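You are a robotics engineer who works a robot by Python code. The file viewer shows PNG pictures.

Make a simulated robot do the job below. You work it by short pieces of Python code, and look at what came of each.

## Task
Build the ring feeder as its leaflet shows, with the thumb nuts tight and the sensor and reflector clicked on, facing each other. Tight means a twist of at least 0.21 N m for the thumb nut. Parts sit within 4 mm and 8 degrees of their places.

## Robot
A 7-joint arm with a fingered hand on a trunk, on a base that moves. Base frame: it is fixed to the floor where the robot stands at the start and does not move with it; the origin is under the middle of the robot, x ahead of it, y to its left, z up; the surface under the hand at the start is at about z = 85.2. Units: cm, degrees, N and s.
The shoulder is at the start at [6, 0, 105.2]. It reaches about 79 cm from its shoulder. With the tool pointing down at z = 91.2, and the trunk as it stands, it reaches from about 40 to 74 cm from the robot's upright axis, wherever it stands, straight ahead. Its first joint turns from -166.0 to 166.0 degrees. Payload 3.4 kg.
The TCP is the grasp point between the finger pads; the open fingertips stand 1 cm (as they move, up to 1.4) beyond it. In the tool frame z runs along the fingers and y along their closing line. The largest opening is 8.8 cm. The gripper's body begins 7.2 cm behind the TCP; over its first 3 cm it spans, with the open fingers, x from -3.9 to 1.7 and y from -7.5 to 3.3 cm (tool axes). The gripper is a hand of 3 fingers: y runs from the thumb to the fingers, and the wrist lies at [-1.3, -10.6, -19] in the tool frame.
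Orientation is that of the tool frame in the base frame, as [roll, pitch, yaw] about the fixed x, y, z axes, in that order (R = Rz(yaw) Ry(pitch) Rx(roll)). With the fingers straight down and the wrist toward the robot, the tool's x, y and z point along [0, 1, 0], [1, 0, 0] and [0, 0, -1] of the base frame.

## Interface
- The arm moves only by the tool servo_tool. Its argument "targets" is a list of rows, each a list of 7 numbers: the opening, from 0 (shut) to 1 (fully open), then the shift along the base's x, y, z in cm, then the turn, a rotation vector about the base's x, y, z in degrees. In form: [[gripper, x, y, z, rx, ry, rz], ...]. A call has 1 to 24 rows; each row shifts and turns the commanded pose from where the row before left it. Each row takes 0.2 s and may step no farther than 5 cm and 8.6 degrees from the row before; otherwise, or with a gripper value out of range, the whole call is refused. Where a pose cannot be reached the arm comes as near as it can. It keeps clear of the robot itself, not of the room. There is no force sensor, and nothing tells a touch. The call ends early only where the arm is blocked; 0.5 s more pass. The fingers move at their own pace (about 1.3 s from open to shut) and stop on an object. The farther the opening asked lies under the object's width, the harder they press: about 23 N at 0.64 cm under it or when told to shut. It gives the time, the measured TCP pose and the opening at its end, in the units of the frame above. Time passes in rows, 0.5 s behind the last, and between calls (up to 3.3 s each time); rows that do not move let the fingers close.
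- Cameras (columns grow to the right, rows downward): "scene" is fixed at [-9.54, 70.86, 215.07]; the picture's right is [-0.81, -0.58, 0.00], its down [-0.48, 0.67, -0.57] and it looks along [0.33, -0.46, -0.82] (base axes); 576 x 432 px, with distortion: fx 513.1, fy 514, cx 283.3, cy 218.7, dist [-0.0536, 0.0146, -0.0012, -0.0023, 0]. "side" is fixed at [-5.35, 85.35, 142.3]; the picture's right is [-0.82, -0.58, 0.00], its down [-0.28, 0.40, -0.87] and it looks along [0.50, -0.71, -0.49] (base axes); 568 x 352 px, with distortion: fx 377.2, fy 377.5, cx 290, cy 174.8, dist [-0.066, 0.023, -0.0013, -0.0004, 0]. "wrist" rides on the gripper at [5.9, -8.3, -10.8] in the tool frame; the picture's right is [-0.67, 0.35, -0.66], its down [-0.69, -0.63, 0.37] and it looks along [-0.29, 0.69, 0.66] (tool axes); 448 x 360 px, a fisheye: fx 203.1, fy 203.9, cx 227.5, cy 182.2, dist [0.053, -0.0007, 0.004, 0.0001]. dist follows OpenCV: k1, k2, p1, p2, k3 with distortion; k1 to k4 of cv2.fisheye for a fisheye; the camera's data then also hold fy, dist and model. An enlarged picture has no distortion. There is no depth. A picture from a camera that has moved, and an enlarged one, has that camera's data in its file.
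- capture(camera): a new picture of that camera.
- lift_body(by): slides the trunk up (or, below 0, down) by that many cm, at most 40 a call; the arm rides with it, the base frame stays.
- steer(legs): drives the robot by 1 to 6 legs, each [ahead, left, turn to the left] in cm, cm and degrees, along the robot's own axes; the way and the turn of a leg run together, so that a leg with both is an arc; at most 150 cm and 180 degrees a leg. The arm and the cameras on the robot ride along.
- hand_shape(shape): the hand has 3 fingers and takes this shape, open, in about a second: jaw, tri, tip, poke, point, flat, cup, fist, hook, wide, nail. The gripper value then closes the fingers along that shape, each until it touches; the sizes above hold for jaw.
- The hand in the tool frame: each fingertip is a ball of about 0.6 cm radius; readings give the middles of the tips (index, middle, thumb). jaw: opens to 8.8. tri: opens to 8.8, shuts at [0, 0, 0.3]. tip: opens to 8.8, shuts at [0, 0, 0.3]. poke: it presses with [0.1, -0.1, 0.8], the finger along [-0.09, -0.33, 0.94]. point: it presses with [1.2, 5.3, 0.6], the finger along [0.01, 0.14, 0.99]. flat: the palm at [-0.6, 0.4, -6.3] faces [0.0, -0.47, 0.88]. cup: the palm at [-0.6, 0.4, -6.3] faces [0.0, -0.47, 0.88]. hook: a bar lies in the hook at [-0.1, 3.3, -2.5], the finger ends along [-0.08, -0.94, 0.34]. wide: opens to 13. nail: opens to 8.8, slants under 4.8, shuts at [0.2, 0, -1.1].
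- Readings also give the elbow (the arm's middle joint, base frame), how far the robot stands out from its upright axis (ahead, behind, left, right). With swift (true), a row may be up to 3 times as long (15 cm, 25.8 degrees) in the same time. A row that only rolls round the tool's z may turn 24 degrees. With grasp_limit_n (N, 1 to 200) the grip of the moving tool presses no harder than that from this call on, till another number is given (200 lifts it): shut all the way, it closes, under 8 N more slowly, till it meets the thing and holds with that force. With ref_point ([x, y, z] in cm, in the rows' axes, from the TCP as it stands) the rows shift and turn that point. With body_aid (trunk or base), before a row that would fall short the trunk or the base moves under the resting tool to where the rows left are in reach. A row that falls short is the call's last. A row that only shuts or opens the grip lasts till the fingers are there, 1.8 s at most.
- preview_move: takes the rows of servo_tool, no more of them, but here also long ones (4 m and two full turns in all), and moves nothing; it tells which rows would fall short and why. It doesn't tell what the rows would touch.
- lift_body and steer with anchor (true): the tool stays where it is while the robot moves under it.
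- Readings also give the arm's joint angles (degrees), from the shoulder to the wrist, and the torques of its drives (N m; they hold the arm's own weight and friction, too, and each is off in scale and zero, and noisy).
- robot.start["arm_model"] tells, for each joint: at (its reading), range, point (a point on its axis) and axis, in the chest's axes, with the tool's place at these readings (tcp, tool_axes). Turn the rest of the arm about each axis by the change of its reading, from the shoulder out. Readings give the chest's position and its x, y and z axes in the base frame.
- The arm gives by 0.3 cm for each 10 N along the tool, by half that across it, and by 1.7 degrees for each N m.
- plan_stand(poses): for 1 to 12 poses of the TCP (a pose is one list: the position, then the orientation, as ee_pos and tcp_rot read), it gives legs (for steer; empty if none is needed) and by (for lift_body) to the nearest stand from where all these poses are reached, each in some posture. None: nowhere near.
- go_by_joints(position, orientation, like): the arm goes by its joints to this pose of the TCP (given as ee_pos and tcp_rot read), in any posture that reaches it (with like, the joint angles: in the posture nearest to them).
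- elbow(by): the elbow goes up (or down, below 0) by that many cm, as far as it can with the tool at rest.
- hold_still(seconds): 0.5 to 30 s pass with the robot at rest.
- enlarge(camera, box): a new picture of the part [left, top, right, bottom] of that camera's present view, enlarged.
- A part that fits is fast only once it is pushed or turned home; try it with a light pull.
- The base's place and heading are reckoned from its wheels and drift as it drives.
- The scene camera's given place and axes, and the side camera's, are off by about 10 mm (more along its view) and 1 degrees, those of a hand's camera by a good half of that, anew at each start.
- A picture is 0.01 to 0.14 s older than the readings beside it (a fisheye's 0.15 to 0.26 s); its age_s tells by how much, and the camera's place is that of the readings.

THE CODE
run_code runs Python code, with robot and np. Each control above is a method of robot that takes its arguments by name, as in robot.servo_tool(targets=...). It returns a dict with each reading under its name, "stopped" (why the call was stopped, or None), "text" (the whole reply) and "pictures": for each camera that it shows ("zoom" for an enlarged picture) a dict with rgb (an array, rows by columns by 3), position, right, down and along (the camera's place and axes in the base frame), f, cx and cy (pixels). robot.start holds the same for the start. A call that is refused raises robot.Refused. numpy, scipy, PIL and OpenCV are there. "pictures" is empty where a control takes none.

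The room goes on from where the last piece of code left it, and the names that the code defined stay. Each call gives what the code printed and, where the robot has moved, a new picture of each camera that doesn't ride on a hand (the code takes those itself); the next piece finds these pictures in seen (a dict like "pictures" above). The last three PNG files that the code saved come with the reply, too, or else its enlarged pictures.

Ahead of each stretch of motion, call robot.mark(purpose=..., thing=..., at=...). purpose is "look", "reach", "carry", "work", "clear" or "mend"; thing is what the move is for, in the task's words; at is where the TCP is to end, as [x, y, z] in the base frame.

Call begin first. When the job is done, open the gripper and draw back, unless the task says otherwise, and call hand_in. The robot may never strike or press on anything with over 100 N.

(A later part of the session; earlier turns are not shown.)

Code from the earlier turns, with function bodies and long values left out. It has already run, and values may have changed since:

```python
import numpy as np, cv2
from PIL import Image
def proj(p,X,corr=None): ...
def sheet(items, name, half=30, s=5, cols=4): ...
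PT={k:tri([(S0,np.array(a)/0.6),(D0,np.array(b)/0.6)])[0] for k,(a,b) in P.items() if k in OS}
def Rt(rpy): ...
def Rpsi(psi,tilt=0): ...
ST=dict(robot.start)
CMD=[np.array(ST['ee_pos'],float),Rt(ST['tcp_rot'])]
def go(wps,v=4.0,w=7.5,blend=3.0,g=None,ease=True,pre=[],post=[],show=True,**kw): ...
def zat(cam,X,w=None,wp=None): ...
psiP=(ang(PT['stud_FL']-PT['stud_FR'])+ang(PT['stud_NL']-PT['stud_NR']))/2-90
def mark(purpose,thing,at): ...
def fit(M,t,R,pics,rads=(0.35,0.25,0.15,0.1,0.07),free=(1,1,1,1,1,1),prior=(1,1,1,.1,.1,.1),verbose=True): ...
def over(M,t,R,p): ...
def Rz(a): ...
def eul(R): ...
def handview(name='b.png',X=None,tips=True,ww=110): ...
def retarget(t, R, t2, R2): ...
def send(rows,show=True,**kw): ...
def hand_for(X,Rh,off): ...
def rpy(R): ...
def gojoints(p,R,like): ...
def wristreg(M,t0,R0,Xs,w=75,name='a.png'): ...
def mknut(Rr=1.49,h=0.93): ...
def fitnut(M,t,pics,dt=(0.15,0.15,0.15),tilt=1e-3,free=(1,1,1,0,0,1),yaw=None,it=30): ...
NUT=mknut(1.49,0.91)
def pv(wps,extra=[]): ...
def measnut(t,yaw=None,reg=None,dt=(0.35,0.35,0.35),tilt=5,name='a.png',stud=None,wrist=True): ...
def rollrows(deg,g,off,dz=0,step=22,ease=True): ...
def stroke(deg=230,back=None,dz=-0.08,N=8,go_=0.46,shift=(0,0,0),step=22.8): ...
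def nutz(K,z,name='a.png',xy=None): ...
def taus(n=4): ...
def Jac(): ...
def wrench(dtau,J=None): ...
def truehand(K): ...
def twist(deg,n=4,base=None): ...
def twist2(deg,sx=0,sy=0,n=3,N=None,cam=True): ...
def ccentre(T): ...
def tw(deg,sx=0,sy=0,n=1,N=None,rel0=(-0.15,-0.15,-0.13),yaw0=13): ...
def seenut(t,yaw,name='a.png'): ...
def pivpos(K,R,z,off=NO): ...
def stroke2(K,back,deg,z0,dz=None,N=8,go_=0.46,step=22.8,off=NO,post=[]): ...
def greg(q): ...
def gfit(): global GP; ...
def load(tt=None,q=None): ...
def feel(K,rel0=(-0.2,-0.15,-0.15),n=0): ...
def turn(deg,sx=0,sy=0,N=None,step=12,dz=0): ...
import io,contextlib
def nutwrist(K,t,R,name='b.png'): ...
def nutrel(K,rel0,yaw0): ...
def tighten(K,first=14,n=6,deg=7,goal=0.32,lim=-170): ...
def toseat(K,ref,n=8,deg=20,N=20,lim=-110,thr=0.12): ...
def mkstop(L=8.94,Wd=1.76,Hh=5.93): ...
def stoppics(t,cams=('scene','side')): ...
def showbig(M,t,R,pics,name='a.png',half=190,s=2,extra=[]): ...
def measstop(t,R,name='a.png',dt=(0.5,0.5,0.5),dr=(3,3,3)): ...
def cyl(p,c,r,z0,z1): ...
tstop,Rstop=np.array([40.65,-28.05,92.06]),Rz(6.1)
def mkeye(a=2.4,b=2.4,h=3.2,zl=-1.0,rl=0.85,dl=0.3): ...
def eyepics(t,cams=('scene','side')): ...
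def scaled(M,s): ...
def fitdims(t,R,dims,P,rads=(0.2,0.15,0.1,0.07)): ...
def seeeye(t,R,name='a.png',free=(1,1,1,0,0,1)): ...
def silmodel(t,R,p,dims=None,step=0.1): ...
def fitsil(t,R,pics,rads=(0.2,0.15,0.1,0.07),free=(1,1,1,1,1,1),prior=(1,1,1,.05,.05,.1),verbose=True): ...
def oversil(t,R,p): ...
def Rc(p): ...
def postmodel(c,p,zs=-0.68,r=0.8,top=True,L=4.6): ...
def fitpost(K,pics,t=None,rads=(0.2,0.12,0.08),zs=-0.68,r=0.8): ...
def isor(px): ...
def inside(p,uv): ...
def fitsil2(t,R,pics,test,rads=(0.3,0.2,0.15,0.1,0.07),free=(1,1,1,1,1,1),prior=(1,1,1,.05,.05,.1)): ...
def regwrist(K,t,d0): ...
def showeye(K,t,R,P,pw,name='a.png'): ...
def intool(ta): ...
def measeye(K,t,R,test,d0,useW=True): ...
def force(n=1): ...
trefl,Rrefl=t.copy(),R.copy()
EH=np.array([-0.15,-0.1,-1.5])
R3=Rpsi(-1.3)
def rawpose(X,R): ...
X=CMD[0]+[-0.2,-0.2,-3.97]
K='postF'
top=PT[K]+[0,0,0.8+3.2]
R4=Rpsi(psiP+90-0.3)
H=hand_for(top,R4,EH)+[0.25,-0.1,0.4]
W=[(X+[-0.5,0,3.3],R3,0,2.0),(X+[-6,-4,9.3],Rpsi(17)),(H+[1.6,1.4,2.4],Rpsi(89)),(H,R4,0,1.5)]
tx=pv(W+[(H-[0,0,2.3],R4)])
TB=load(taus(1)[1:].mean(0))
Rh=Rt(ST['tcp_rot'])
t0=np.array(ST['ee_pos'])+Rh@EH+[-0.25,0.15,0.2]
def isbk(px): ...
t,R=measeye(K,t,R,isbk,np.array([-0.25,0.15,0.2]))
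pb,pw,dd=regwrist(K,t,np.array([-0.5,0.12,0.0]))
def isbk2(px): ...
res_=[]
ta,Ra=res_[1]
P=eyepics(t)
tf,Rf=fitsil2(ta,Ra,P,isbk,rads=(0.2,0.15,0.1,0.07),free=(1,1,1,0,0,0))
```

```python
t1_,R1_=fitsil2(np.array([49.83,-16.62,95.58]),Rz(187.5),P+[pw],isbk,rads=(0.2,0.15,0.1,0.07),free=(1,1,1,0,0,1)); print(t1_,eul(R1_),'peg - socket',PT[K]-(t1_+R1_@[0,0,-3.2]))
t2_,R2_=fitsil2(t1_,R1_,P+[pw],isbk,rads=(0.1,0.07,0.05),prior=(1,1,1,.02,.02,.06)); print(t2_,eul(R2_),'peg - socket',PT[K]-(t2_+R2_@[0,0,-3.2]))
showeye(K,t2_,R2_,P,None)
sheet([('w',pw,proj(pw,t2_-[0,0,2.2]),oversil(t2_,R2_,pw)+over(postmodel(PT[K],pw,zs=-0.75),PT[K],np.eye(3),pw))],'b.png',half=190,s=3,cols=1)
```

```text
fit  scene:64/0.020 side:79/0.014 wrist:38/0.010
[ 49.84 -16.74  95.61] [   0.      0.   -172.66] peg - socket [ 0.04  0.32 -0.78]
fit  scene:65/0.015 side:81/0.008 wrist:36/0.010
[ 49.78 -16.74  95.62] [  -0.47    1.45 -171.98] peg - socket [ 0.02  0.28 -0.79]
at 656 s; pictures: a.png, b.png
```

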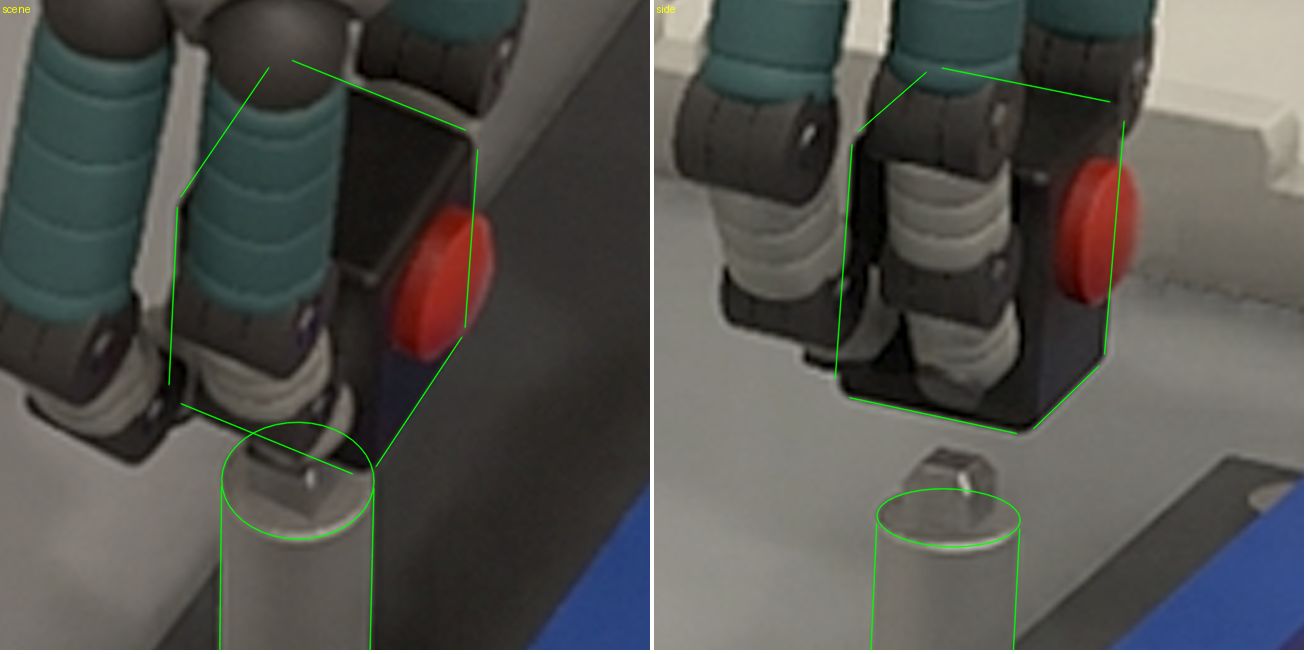

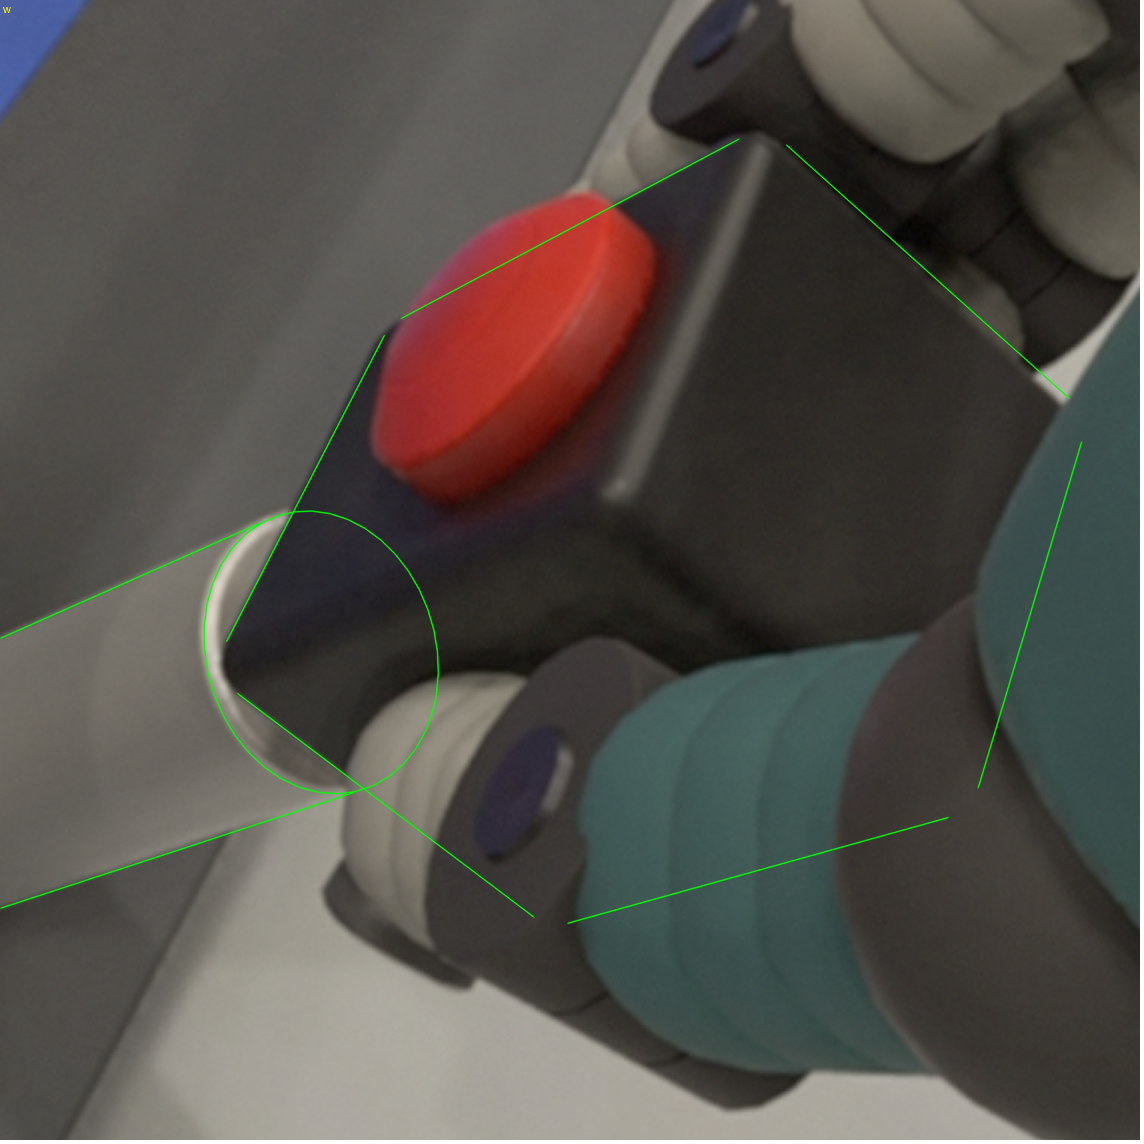

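```python
t,R=t2_,Rz(187.8); b=t+[0,0,-3.2]; p2_,R2_=retarget(b,np.eye(3),b+[0.02,0.23,-0.55],Rz(-2.6))
mark('carry','sensor',p2_)
go([(p2_,R2_)],v=0.4,post=[[0]*7]*2)
def meassensor(t,R,useW=True):
    P=eyepics(t); pw=None
    if useW: pb,pw,dd=regwrist(K,t,np.array([-0.55,0.12,0.0]))
    Q=P+([pw] if useW else [])
    t1,R1=fitsil2(t,R,Q,isbk,rads=(0.25,0.2,0.15,0.1,0.07),free=(1,1,1,0,0,1)); print(t1,eul(R1),'peg - socket',PT[K]-(t1+R1@[0,0,-3.2]))
    t2,R2=fitsil2(t1,R1,Q,isbk,rads=(0.1,0.07,0.05),prior=(1,1,1,.02,.02,.06)); print(t2,eul(R2),'peg - socket',PT[K]-(t2+R2@[0,0,-3.2]))
    showeye(K,t2,R2,P,pw); return t2,R2
t,R=meassensor(t+[0.02,0.23,-0.55],Rz(185.2)); F=force(0)
```

```text
t 657.0 pos [50.21, -16.21, 93.54] psi 92.4 err [ 0.2   0.   -0.44] [ 0.11 -0.3   0.17] w 1.69 stop None
   q [59.3, 62.0, 64.8, 59.7, -16.8, 91.6, -101.0] tau [0.38, -12.93, 4.42, -2.49, 0.42, 0.04, 0.09]
post [ 50.45 -16.55  91.66] res 0.004
wrist offset [-0.57  0.13 -0.03]
fit  scene:53/0.015 side:80/0.019 wrist:24/0.025
[ 49.89 -16.54  95.19] [   0.      0.   -176.01] peg - socket [-0.01  0.11 -0.36]
fit  scene:56/0.010 side:80/0.011 wrist:17/0.007
[ 49.8  -16.49  95.21] [   0.92    2.19 -174.73] peg - socket [-0.04  0.11 -0.38]
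pos [50.21, -16.21, 93.54] cmd [ 50.01 -16.21  93.98] tips [[0.52, 1.32, 0.31], [-0.87, 1.45, 0.23], [-0.04, -1.76, 0.29]] F [-0.92  0.36 -0.13] T7 0.01
at 657 s; pictures: scene, side, a.png, b.png
```

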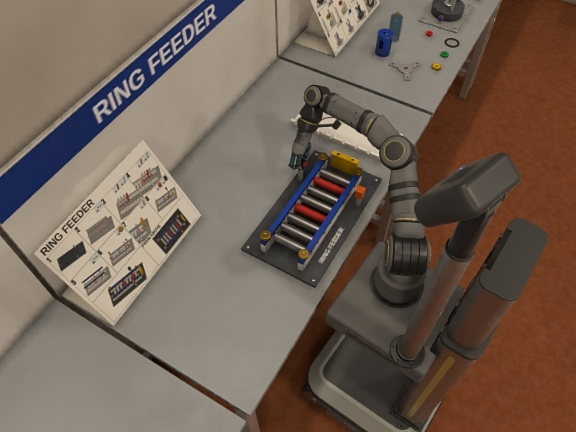

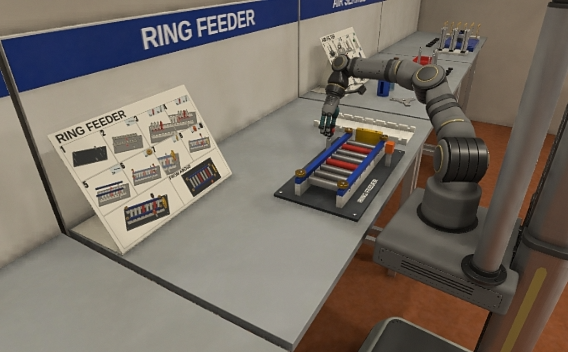

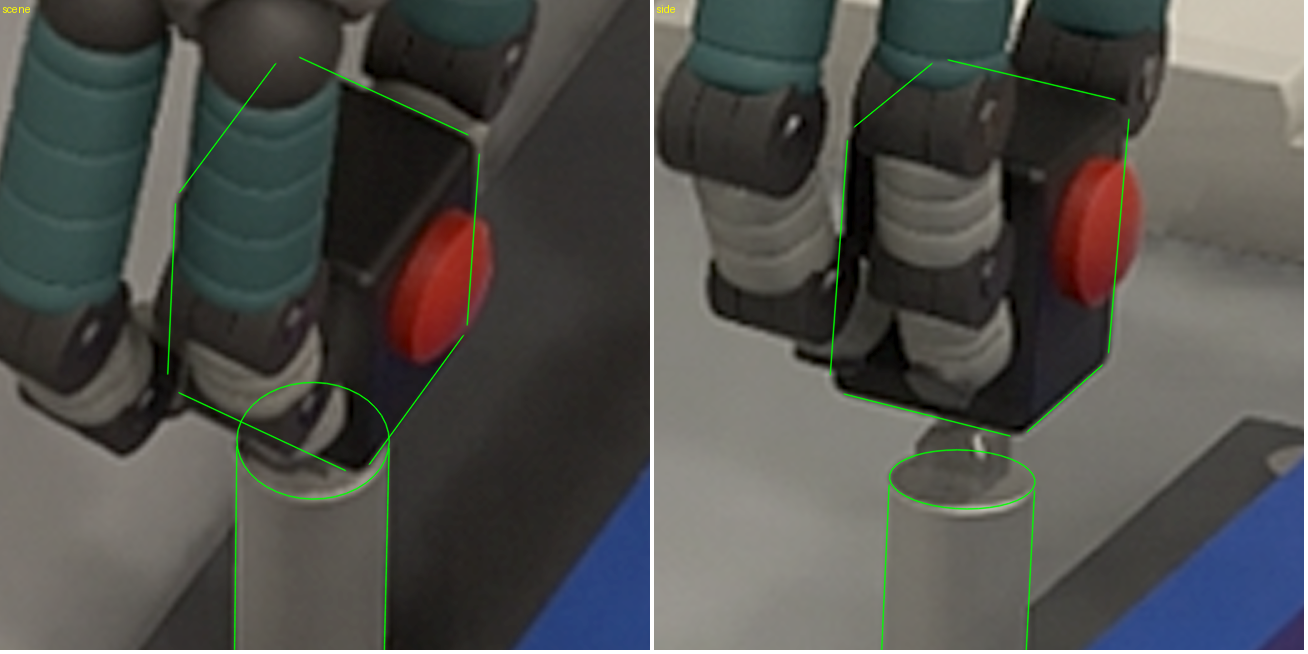

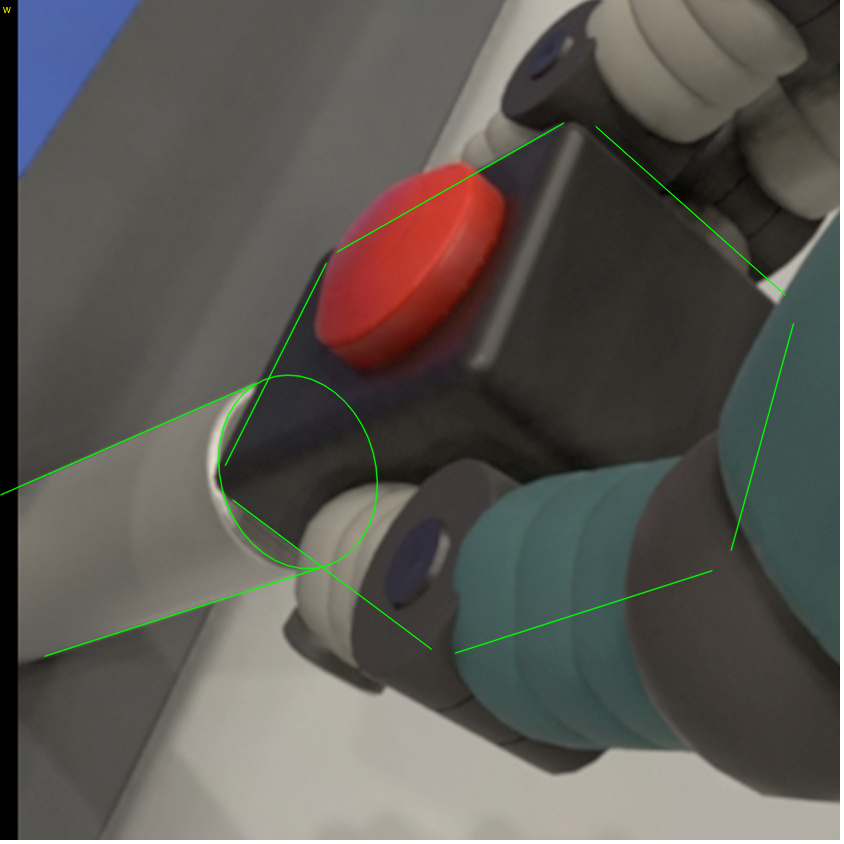

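```python
X=CMD[0]+[-0.04,0.06,-1.14-0.1]
mark('work','sensor',X)
go([(CMD[0]+[-0.04,0.06,-0.25],CMD[1]),(X,CMD[1])],v=0.3,blend=0.1,post=[[0]*7])
F=force(); t,R=meassensor(np.array([49.87,-16.45,94.15]),Rz(185),useW=False)
```

```text
t 658.7 pos [50.2, -16.2, 92.32] psi 92.4 err [ 0.23 -0.05 -0.42] [ 0.11 -0.3   0.17] w 1.69 stop None
   q [59.6, 62.6, 64.3, 61.1, -17.0, 90.0, -101.5] tau [-0.15, -11.08, 3.8, -2.05, 0.21, 0.17, 0.05]
pos [50.19, -16.2, 92.32] cmd [ 49.97 -16.15  92.74] tips [[0.5, 1.19, 0.46], [-0.87, 1.45, 0.23], [-0.04, -1.76, 0.29]] F [-0.79  0.7  -3.37] T7 0.02
fit  scene:57/0.014 side:78/0.012
[ 49.86 -16.36  94.15] [   0.      0.   -173.93] peg - socket [ 0.02 -0.06  0.68]
fit  scene:56/0.011 side:78/0.010
[ 49.85 -16.37  94.15] [  -0.37    0.4  -173.66] peg - socket [ 0.02 -0.07  0.68]
at 659 s; pictures: scene, side, a.png
```

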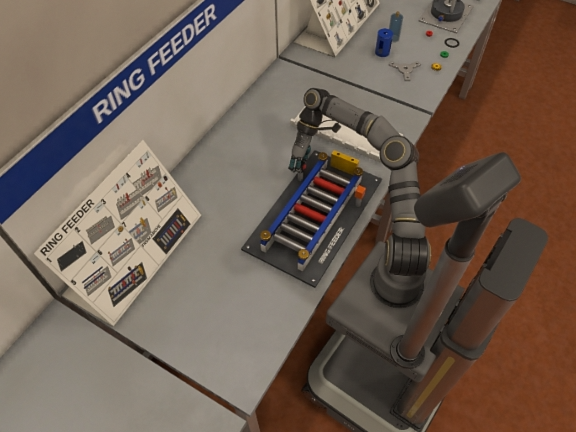

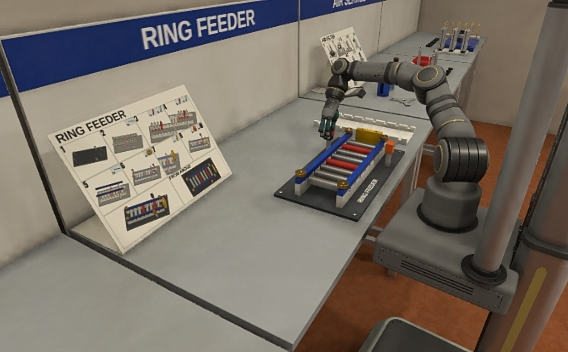

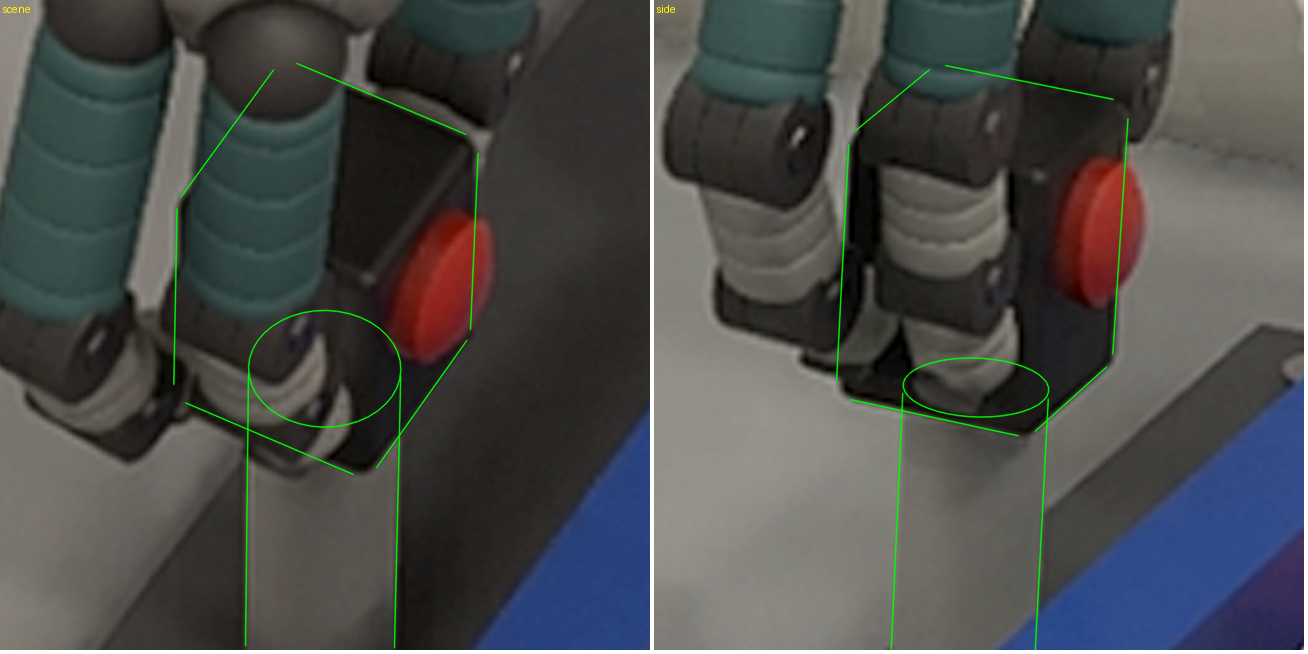

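```python
X=CMD[0]+[0,0,-0.48]
mark('work','sensor',X)
go([(X,CMD[1])],v=0.17,post=[[0]*7])
F=force(); t,R=meassensor(t-[0,0,0.08],Rz(186),useW=False)
```

```text
t 660.4 pos [50.12, -16.13, 92.24] psi 92.3 err [ 0.15  0.02 -0.02] [ 0.12 -0.5   0.07] w 1.76 stop None
   q [59.6, 62.7, 64.2, 61.2, -17.1, 89.7, -101.7] tau [-0.12, -7.98, 1.47, -0.22, -0.62, 0.01, 0.01]
pos [50.12, -16.13, 92.24] cmd [ 49.97 -16.15  92.26] tips [[0.5, 1.19, 0.46], [-1.01, 1.44, 0.28], [-0.08, -1.76, 0.23]] F [ -1.23   1.07 -12.23] T7 0.01
fit  scene:61/0.019 side:70/0.011
[ 49.85 -16.34  94.16] [   0.      0.   -174.04] peg - socket [ 0.04 -0.08  0.67]
fit  scene:56/0.014 side:70/0.009
[ 49.82 -16.35  94.15] [   0.12    0.78 -174.19] peg - socket [ 0.01 -0.07  0.68]
at 661 s; pictures: scene, side, a.png
```

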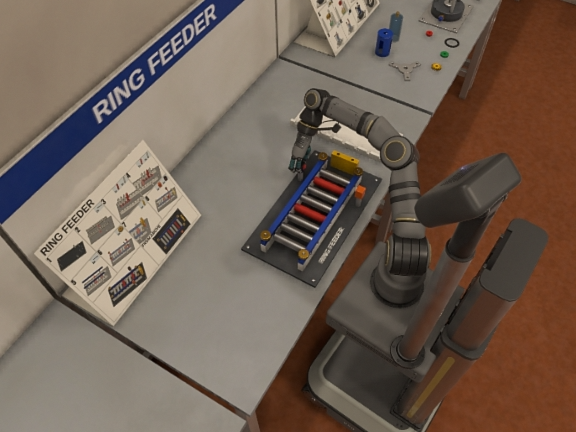

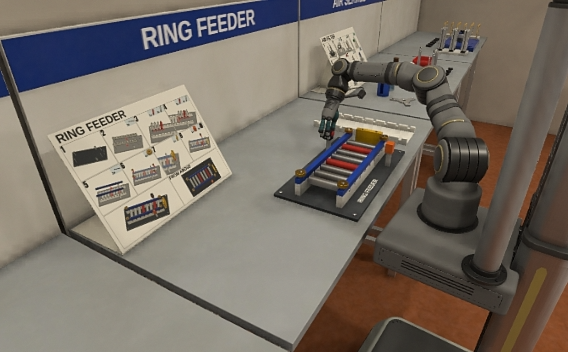

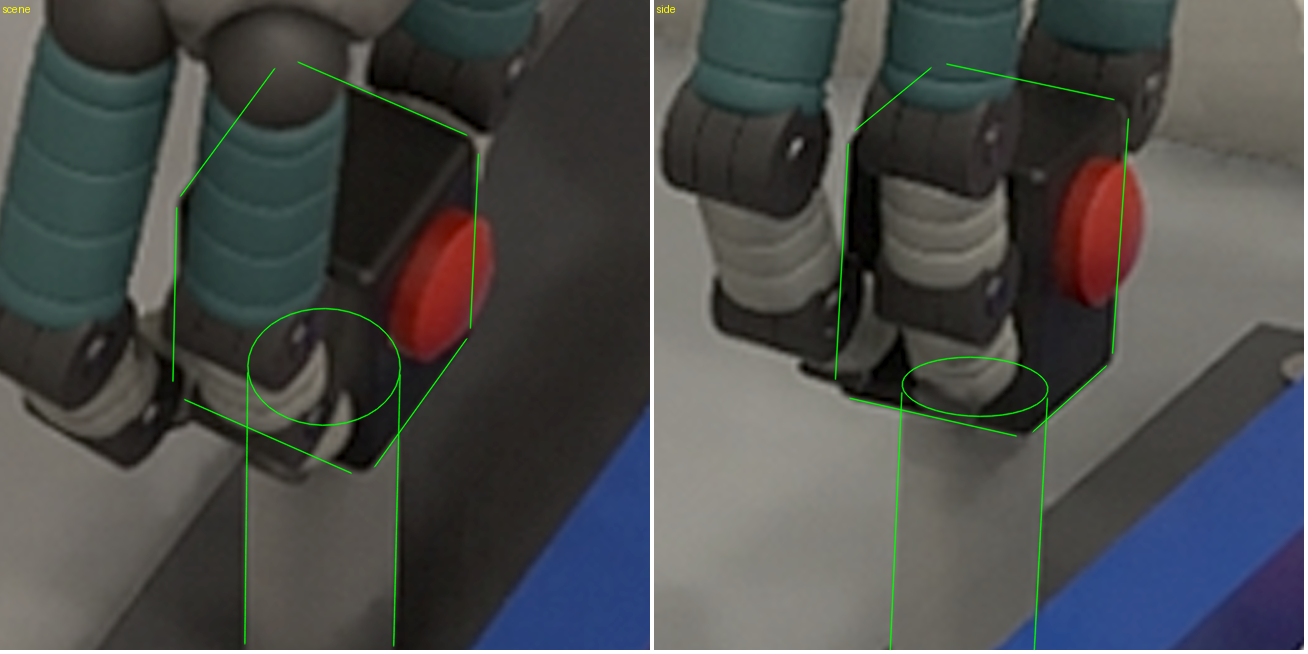

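```python
mark('work','sensor',CMD[0]+[0,0,0.85]); z0=t[2]
for dz in (0.64,0.1,0.08,0.08,0.08):
    go([(CMD[0]+[0,0,dz],CMD[1])],v=0.2,show=False); F=force()
    with contextlib.redirect_stdout(io.StringIO()): t,R=meassensor(t,Rz(186),useW=False)
    print('   ',t,eul(R))
    if t[2]>z0+0.09 or F[2]>3.0: break
```

```text
pos [50.33, -16.33, 92.38] cmd [ 49.97 -16.15  92.9 ] tips [[0.55, 1.35, 0.42], [-1.01, 1.44, 0.28], [-0.08, -1.76, 0.23]] F [-0.56 -0.26  0.35] T7 -0.01
    [ 49.85 -16.38  94.14] [  -0.51    0.38 -173.64]
pos [50.34, -16.33, 92.42] cmd [ 49.97 -16.15  93.  ] tips [[0.55, 1.35, 0.42], [-1.01, 1.44, 0.28], [-0.08, -1.76, 0.23]] F [ 0.02 -0.47  3.58] T7 -0.02
    [ 49.85 -16.4   94.15] [  -2.46    0.48 -173.34]
at 664 s; pictures: scene, side, a.png
```

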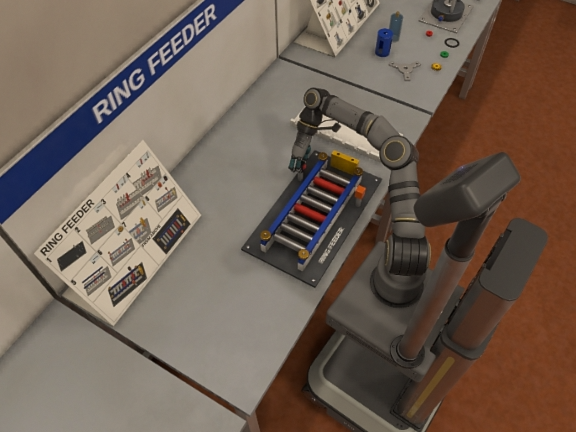

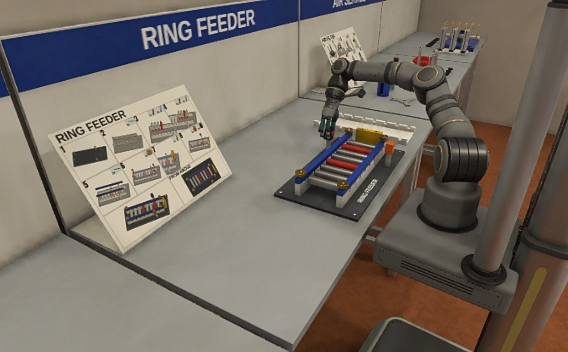

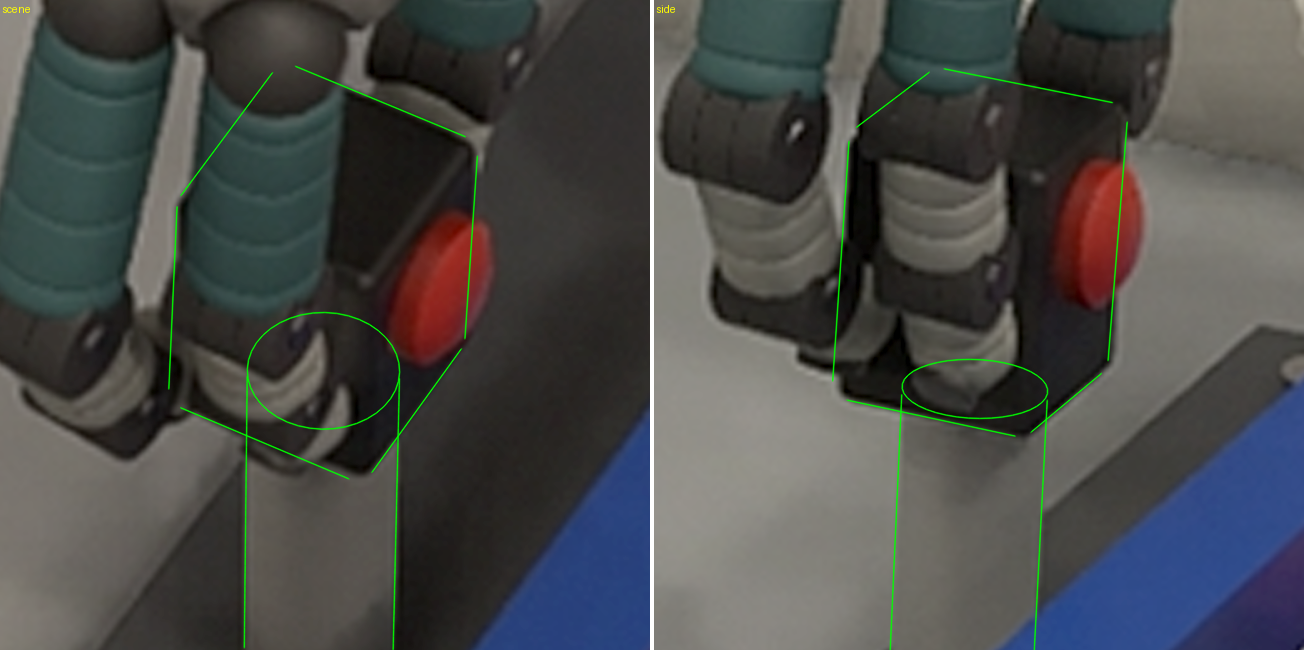

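```python
tsen,Rsen=t.copy(),R.copy()
up=CMD[0]+[0,0,4.5]; E_=CMD[0]+[-3,-5,14]
W=[(up,CMD[1],0.55,1.8),(E_,Rpsi(62),0.55)]
tx=pv(W); assert tx.startswith('every')
mark('clear','sensor',E_)
send([[0.55,0,0,-0.1,0,0,0],[0.55,0,0,0,0,0,0],[0.55,0,0,0,0,0,0]],show=False)
go(W,v=3.0,w=7,post=[[0.55,0,0,0,0,0,0]])
def big(cam,box,name):
    z=robot.enlarge(camera=cam,box=box)['pictures']['zoom']; Image.fromarray((255*(z['rgb']/255.)**0.8).astype(np.uint8)).resize((z['rgb'].shape[1]*2,z['rgb'].shape[0]*2),Image.BICUBIC).save(name)
big('scene',[225,135,425,290],'a.png'); big('side',[265,105,425,225],'b.png')
```

```text
every row is in reach
t 667.1 pos [47.21, -21.29, 106.55] psi 62.2 err [ 0.24 -0.14 -0.45] [ 0.04 -0.14  0.2 ] w 4.72 stop None
   q [73.8, 46.1, 69.2, 60.5, -6.2, 89.9, -78.6] tau [-0.25, -10.01, 3.57, -3.77, 0.32, -0.02, 0.07]
at 667 s; pictures: scene, side, a.png, b.png
```

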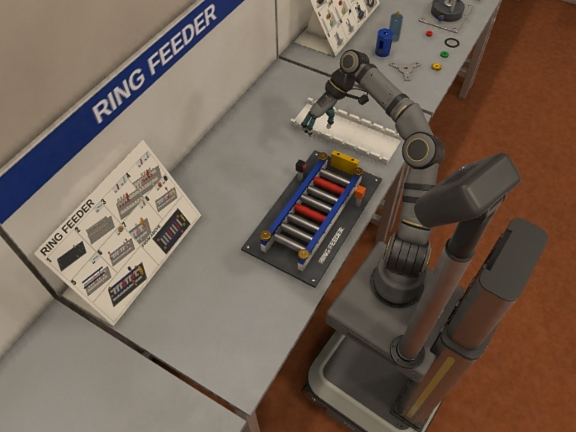

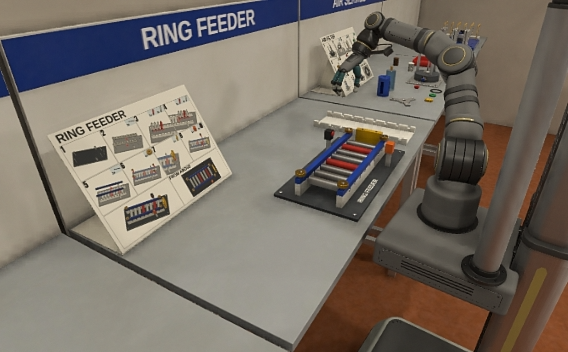

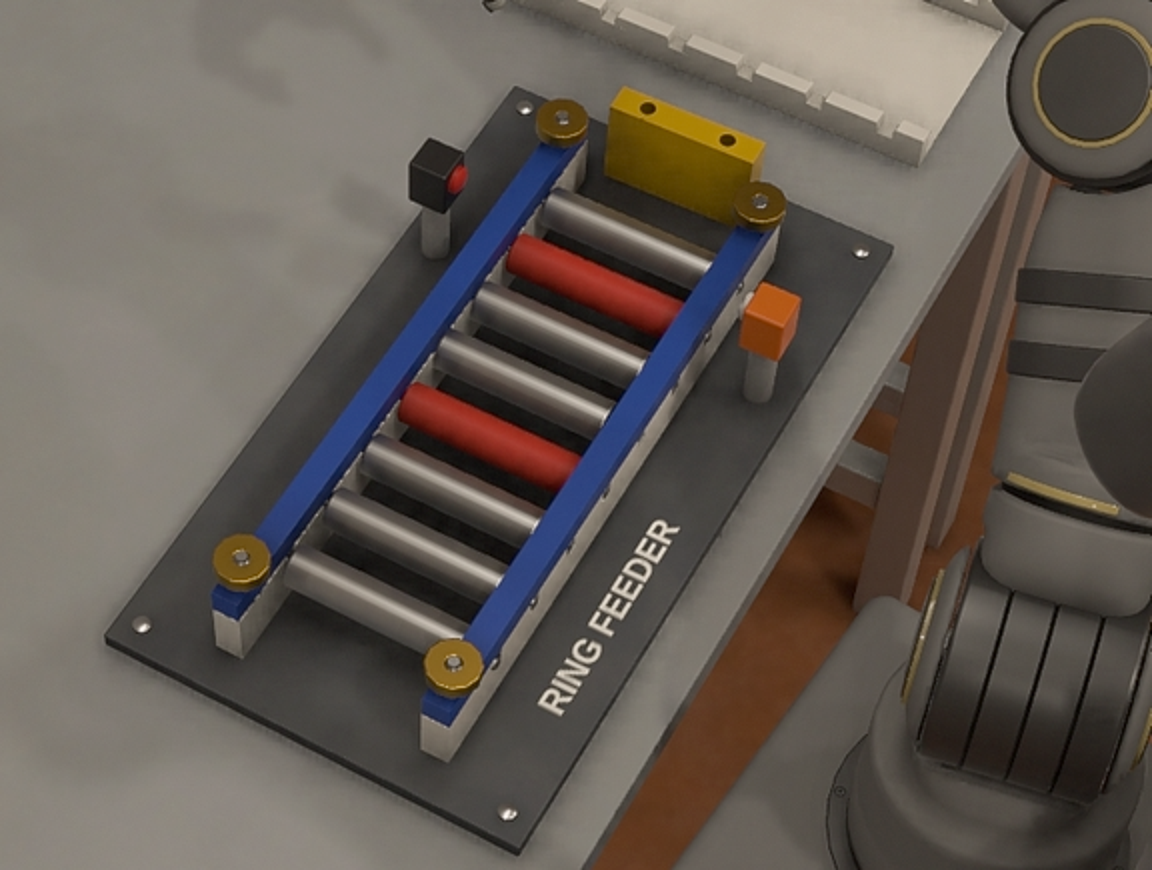

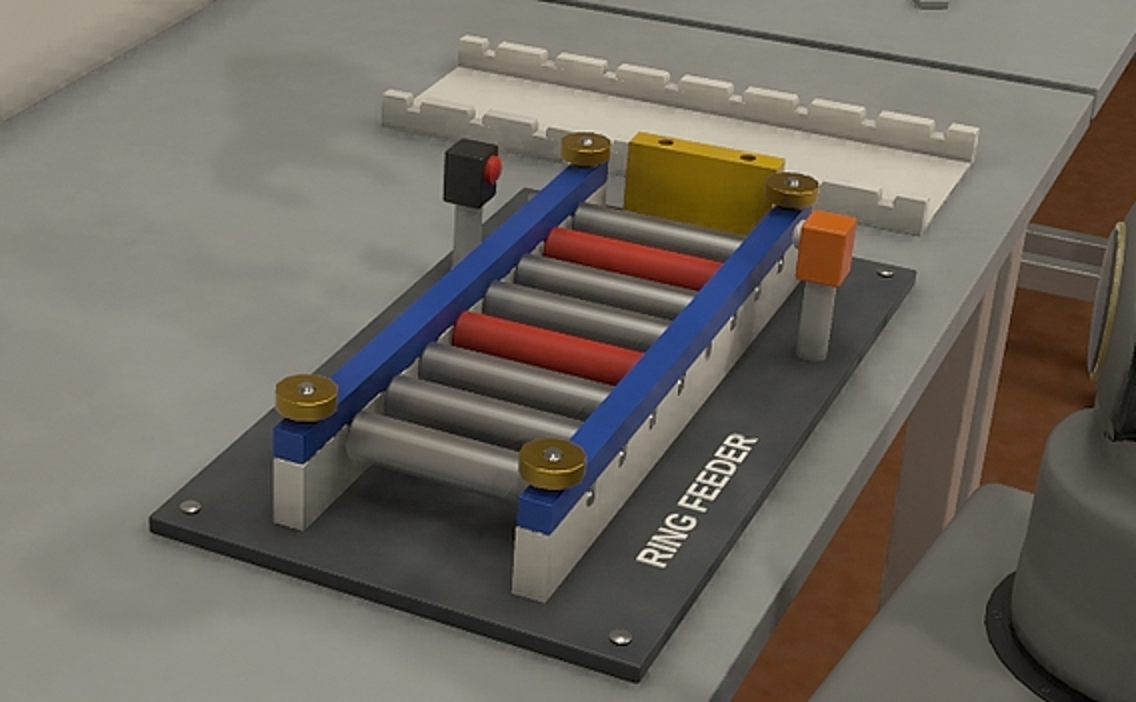

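```python
for k in ('stud_FL','stud_NL','stud_NR','stud_FR'): print(k,nutz(k,92.66,name=None))
t,R=measstop(tstop,Rstop,dt=(0.1,0.1,0.15),dr=(1,1,1),name='c.png')
Pn=eyepics(trefl); tn,Rn=fitsil2(trefl,Rrefl,Pn,isor,rads=(0.15,0.1,0.07),prior=(1,1,1,.02,.02,.05)); print('reflector',tn,eul(Rn))
Pf=eyepics(tsen); tf,Rf=fitsil2(np.array([49.87,-16.42,94.1]),Rz(186),Pf,isbk,rads=(0.15,0.1,0.07),prior=(1,1,1,.02,.02,.05)); print('sensor',tf,eul(Rf))
sheet([(p['cam'],p,proj(p,a_-[0,0,2.2]),oversil(a_,b_,p)) for a_,b_,PP_ in ((tf,Rf,Pf),(tn,Rn,Pn)) for p in PP_],'a.png',half=60,s=4,cols=2)
now=[robot.capture(camera=c)['pictures'][c]['rgb'] for c in ('scene','side')]; st=[robot.start['pictures'][c]['rgb'] for c in ('scene','side')]
W_=576; im=np.zeros((432+352,2*W_,3),np.uint8); im[:432,:576]=st[0]; im[:432,576:]=now[0]; im[432:,:568]=st[1]; im[432:,576:576+568]=now[1]
Image.fromarray(im).resize((1728,1176),Image.BICUBIC).save('b.png')
```

```text
nut [43.36 10.27 92.67] z(side) 92.672 yaw 16.0 tips [[0.4, 3.0, 0.37], [-0.97, 2.99, 0.25], [-0.02, -3.14, 0.3]]
stud_FL (np.float64(92.67242180601525), np.float64(16.048219716686237))
nut [31.06  9.14 92.66] z(side) 92.665 yaw 0.2 tips [[0.4, 3.0, 0.37], [-0.97, 2.99, 0.25], [-0.02, -3.14, 0.3]]
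stud_NL (np.float64(92.66471006149801), np.float64(0.18678951677955308))
nut [ 34.15 -25.08  92.64] z(side) 92.674 yaw 8.0 tips [[0.4, 3.0, 0.37], [-0.97, 2.99, 0.25], [-0.02, -3.14, 0.3]]
stud_NR (np.float64(92.67438314908058), np.float64(7.97711758579631))
nut [ 46.46 -23.95  92.65] z(side) 92.675 yaw 5.4 tips [[0.4, 3.0, 0.37], [-0.97, 2.99, 0.25], [-0.02, -3.14, 0.3]]
stud_FR (np.float64(92.67525838679035), np.float64(5.377219124905977))
fit  scene:264/0.006 side:223/0.012
stop [ 40.66 -28.08  92.05] [-0.16 -0.04  6.41] pin-hole F [-0.01 -0.1   2.94] N [ 0.   -0.01  2.94]
fit  scene:108/0.004 side:108/0.005
reflector [ 29.41 -18.27  94.07] [-0.42 -0.18  6.74]
fit  scene:89/0.009 side:96/0.016
sensor [ 49.84 -16.39  94.1 ] [   1.09    0.95 -174.31]
at 667 s; pictures: c.png, a.png, b.png
```

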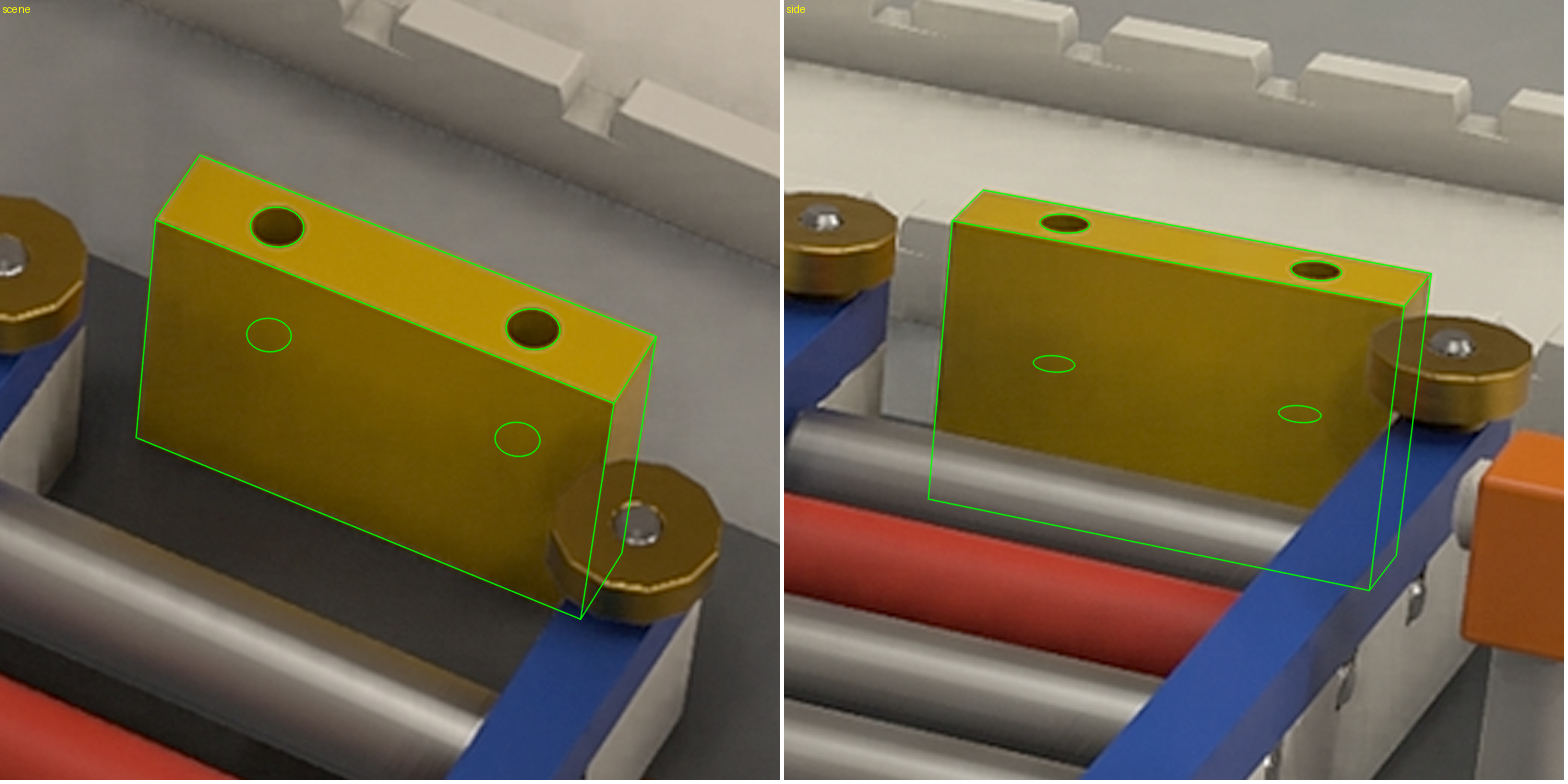

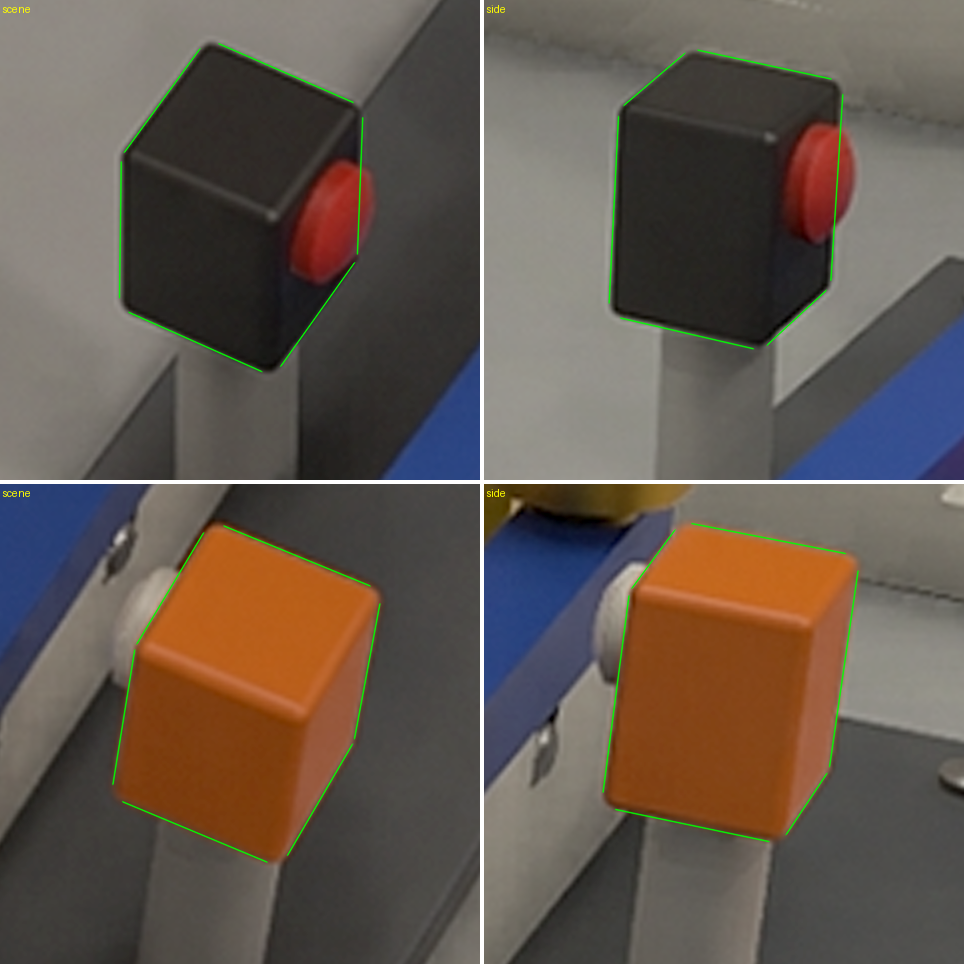

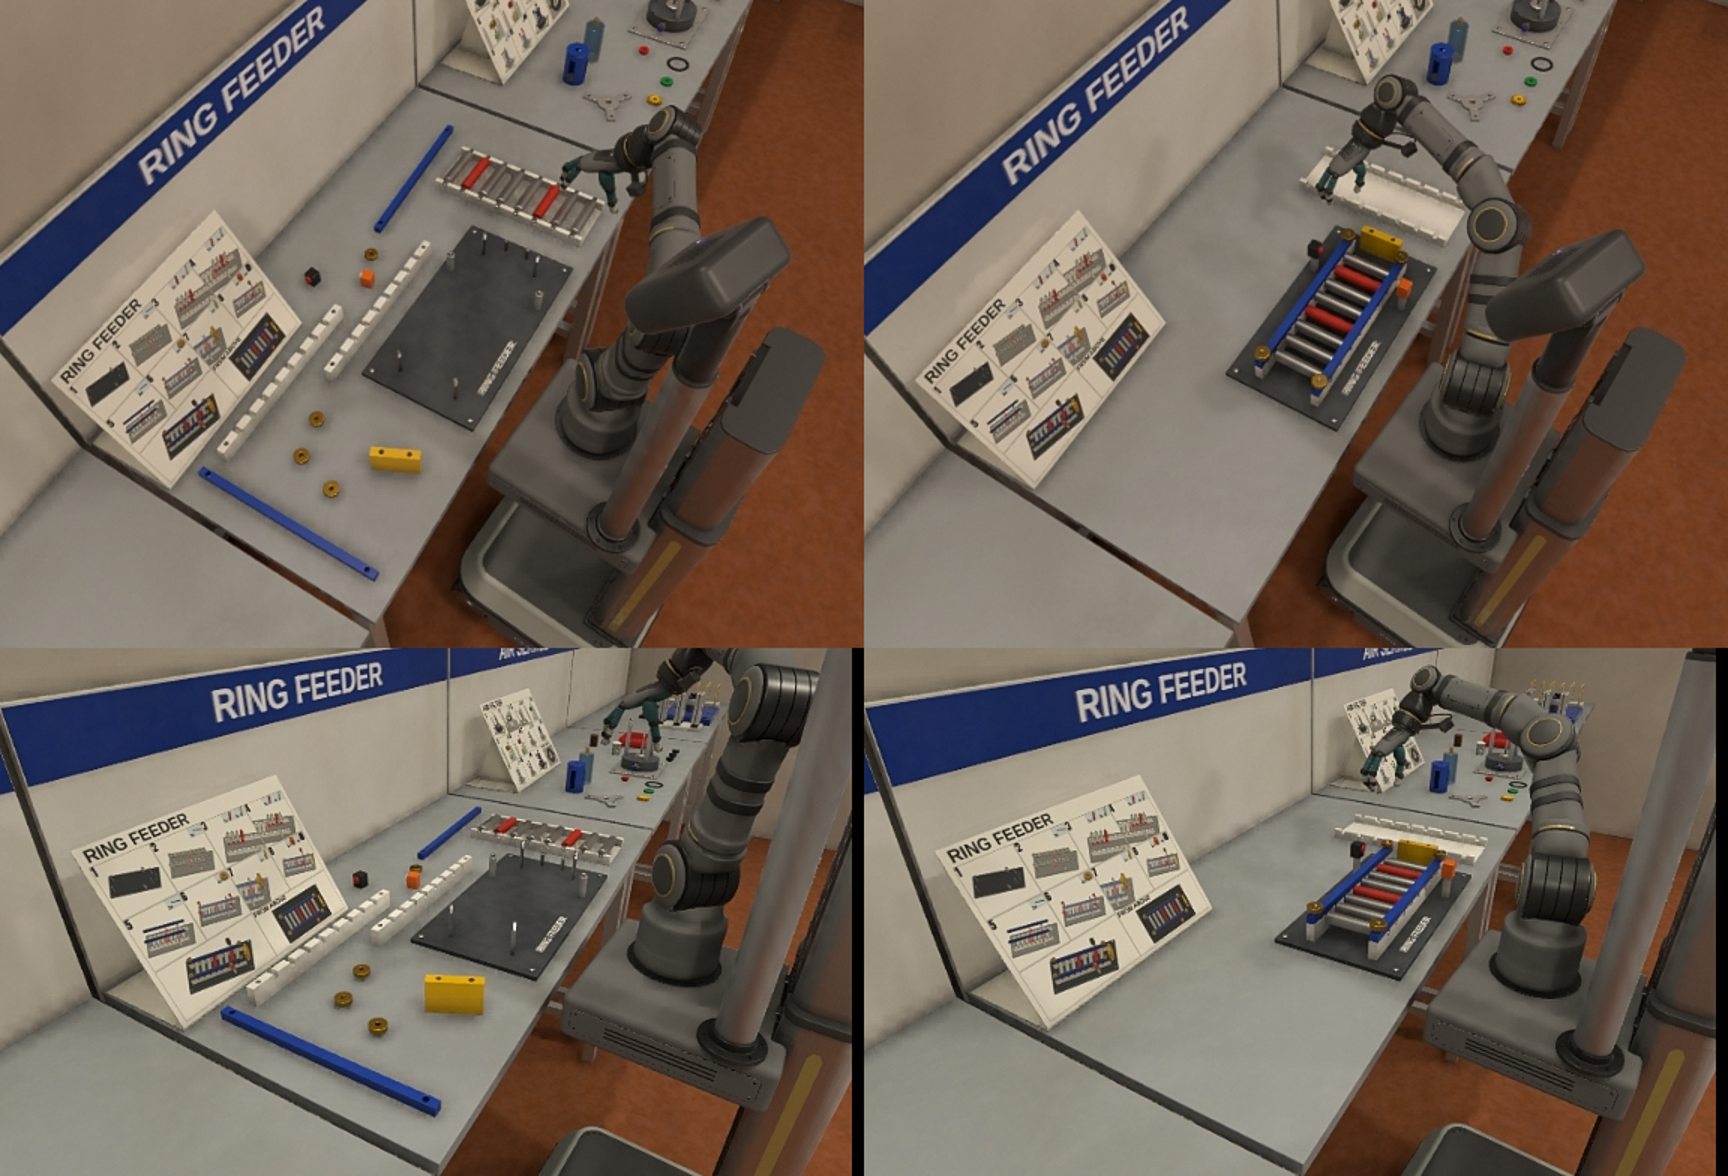

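```python
it=[]
for k,xyz,y in (('stud_FL',[43.37,10.26,92.65],10.4),('stud_NL',[31.05,9.14,92.65],28.6),('stud_NR',[34.14,-25.08,92.64],10.1),('stud_FR',[46.45,-23.95,92.65],11.6)):
    t=np.array(xyz); pics=[zat('scene',t),zat('side',t)]
    t2,R2=fit(NUT,t,Rz(y),pics,rads=(0.1,0.07,0.06),free=(1,1,1,0,0,1),verbose=False); print(k,y,'->',round(eul(R2)[2],1),t2)
    it+=[(k,p,proj(p,t-[0,0,0.6]),over(NUT,t,Rz(y),p)) for p in pics]
sheet(it,'a.png',half=50,s=4,cols=4)
```

```text
stud_FL 10.4 -> 14.1 [43.36 10.26 92.66]
stud_NL 28.6 -> 29.8 [31.05  9.15 92.66]
stud_NR 10.1 -> 9.4 [ 34.15 -25.09  92.64]
stud_FR 11.6 -> 12.7 [ 46.46 -23.95  92.64]
at 667 s; pictures: a.png
```

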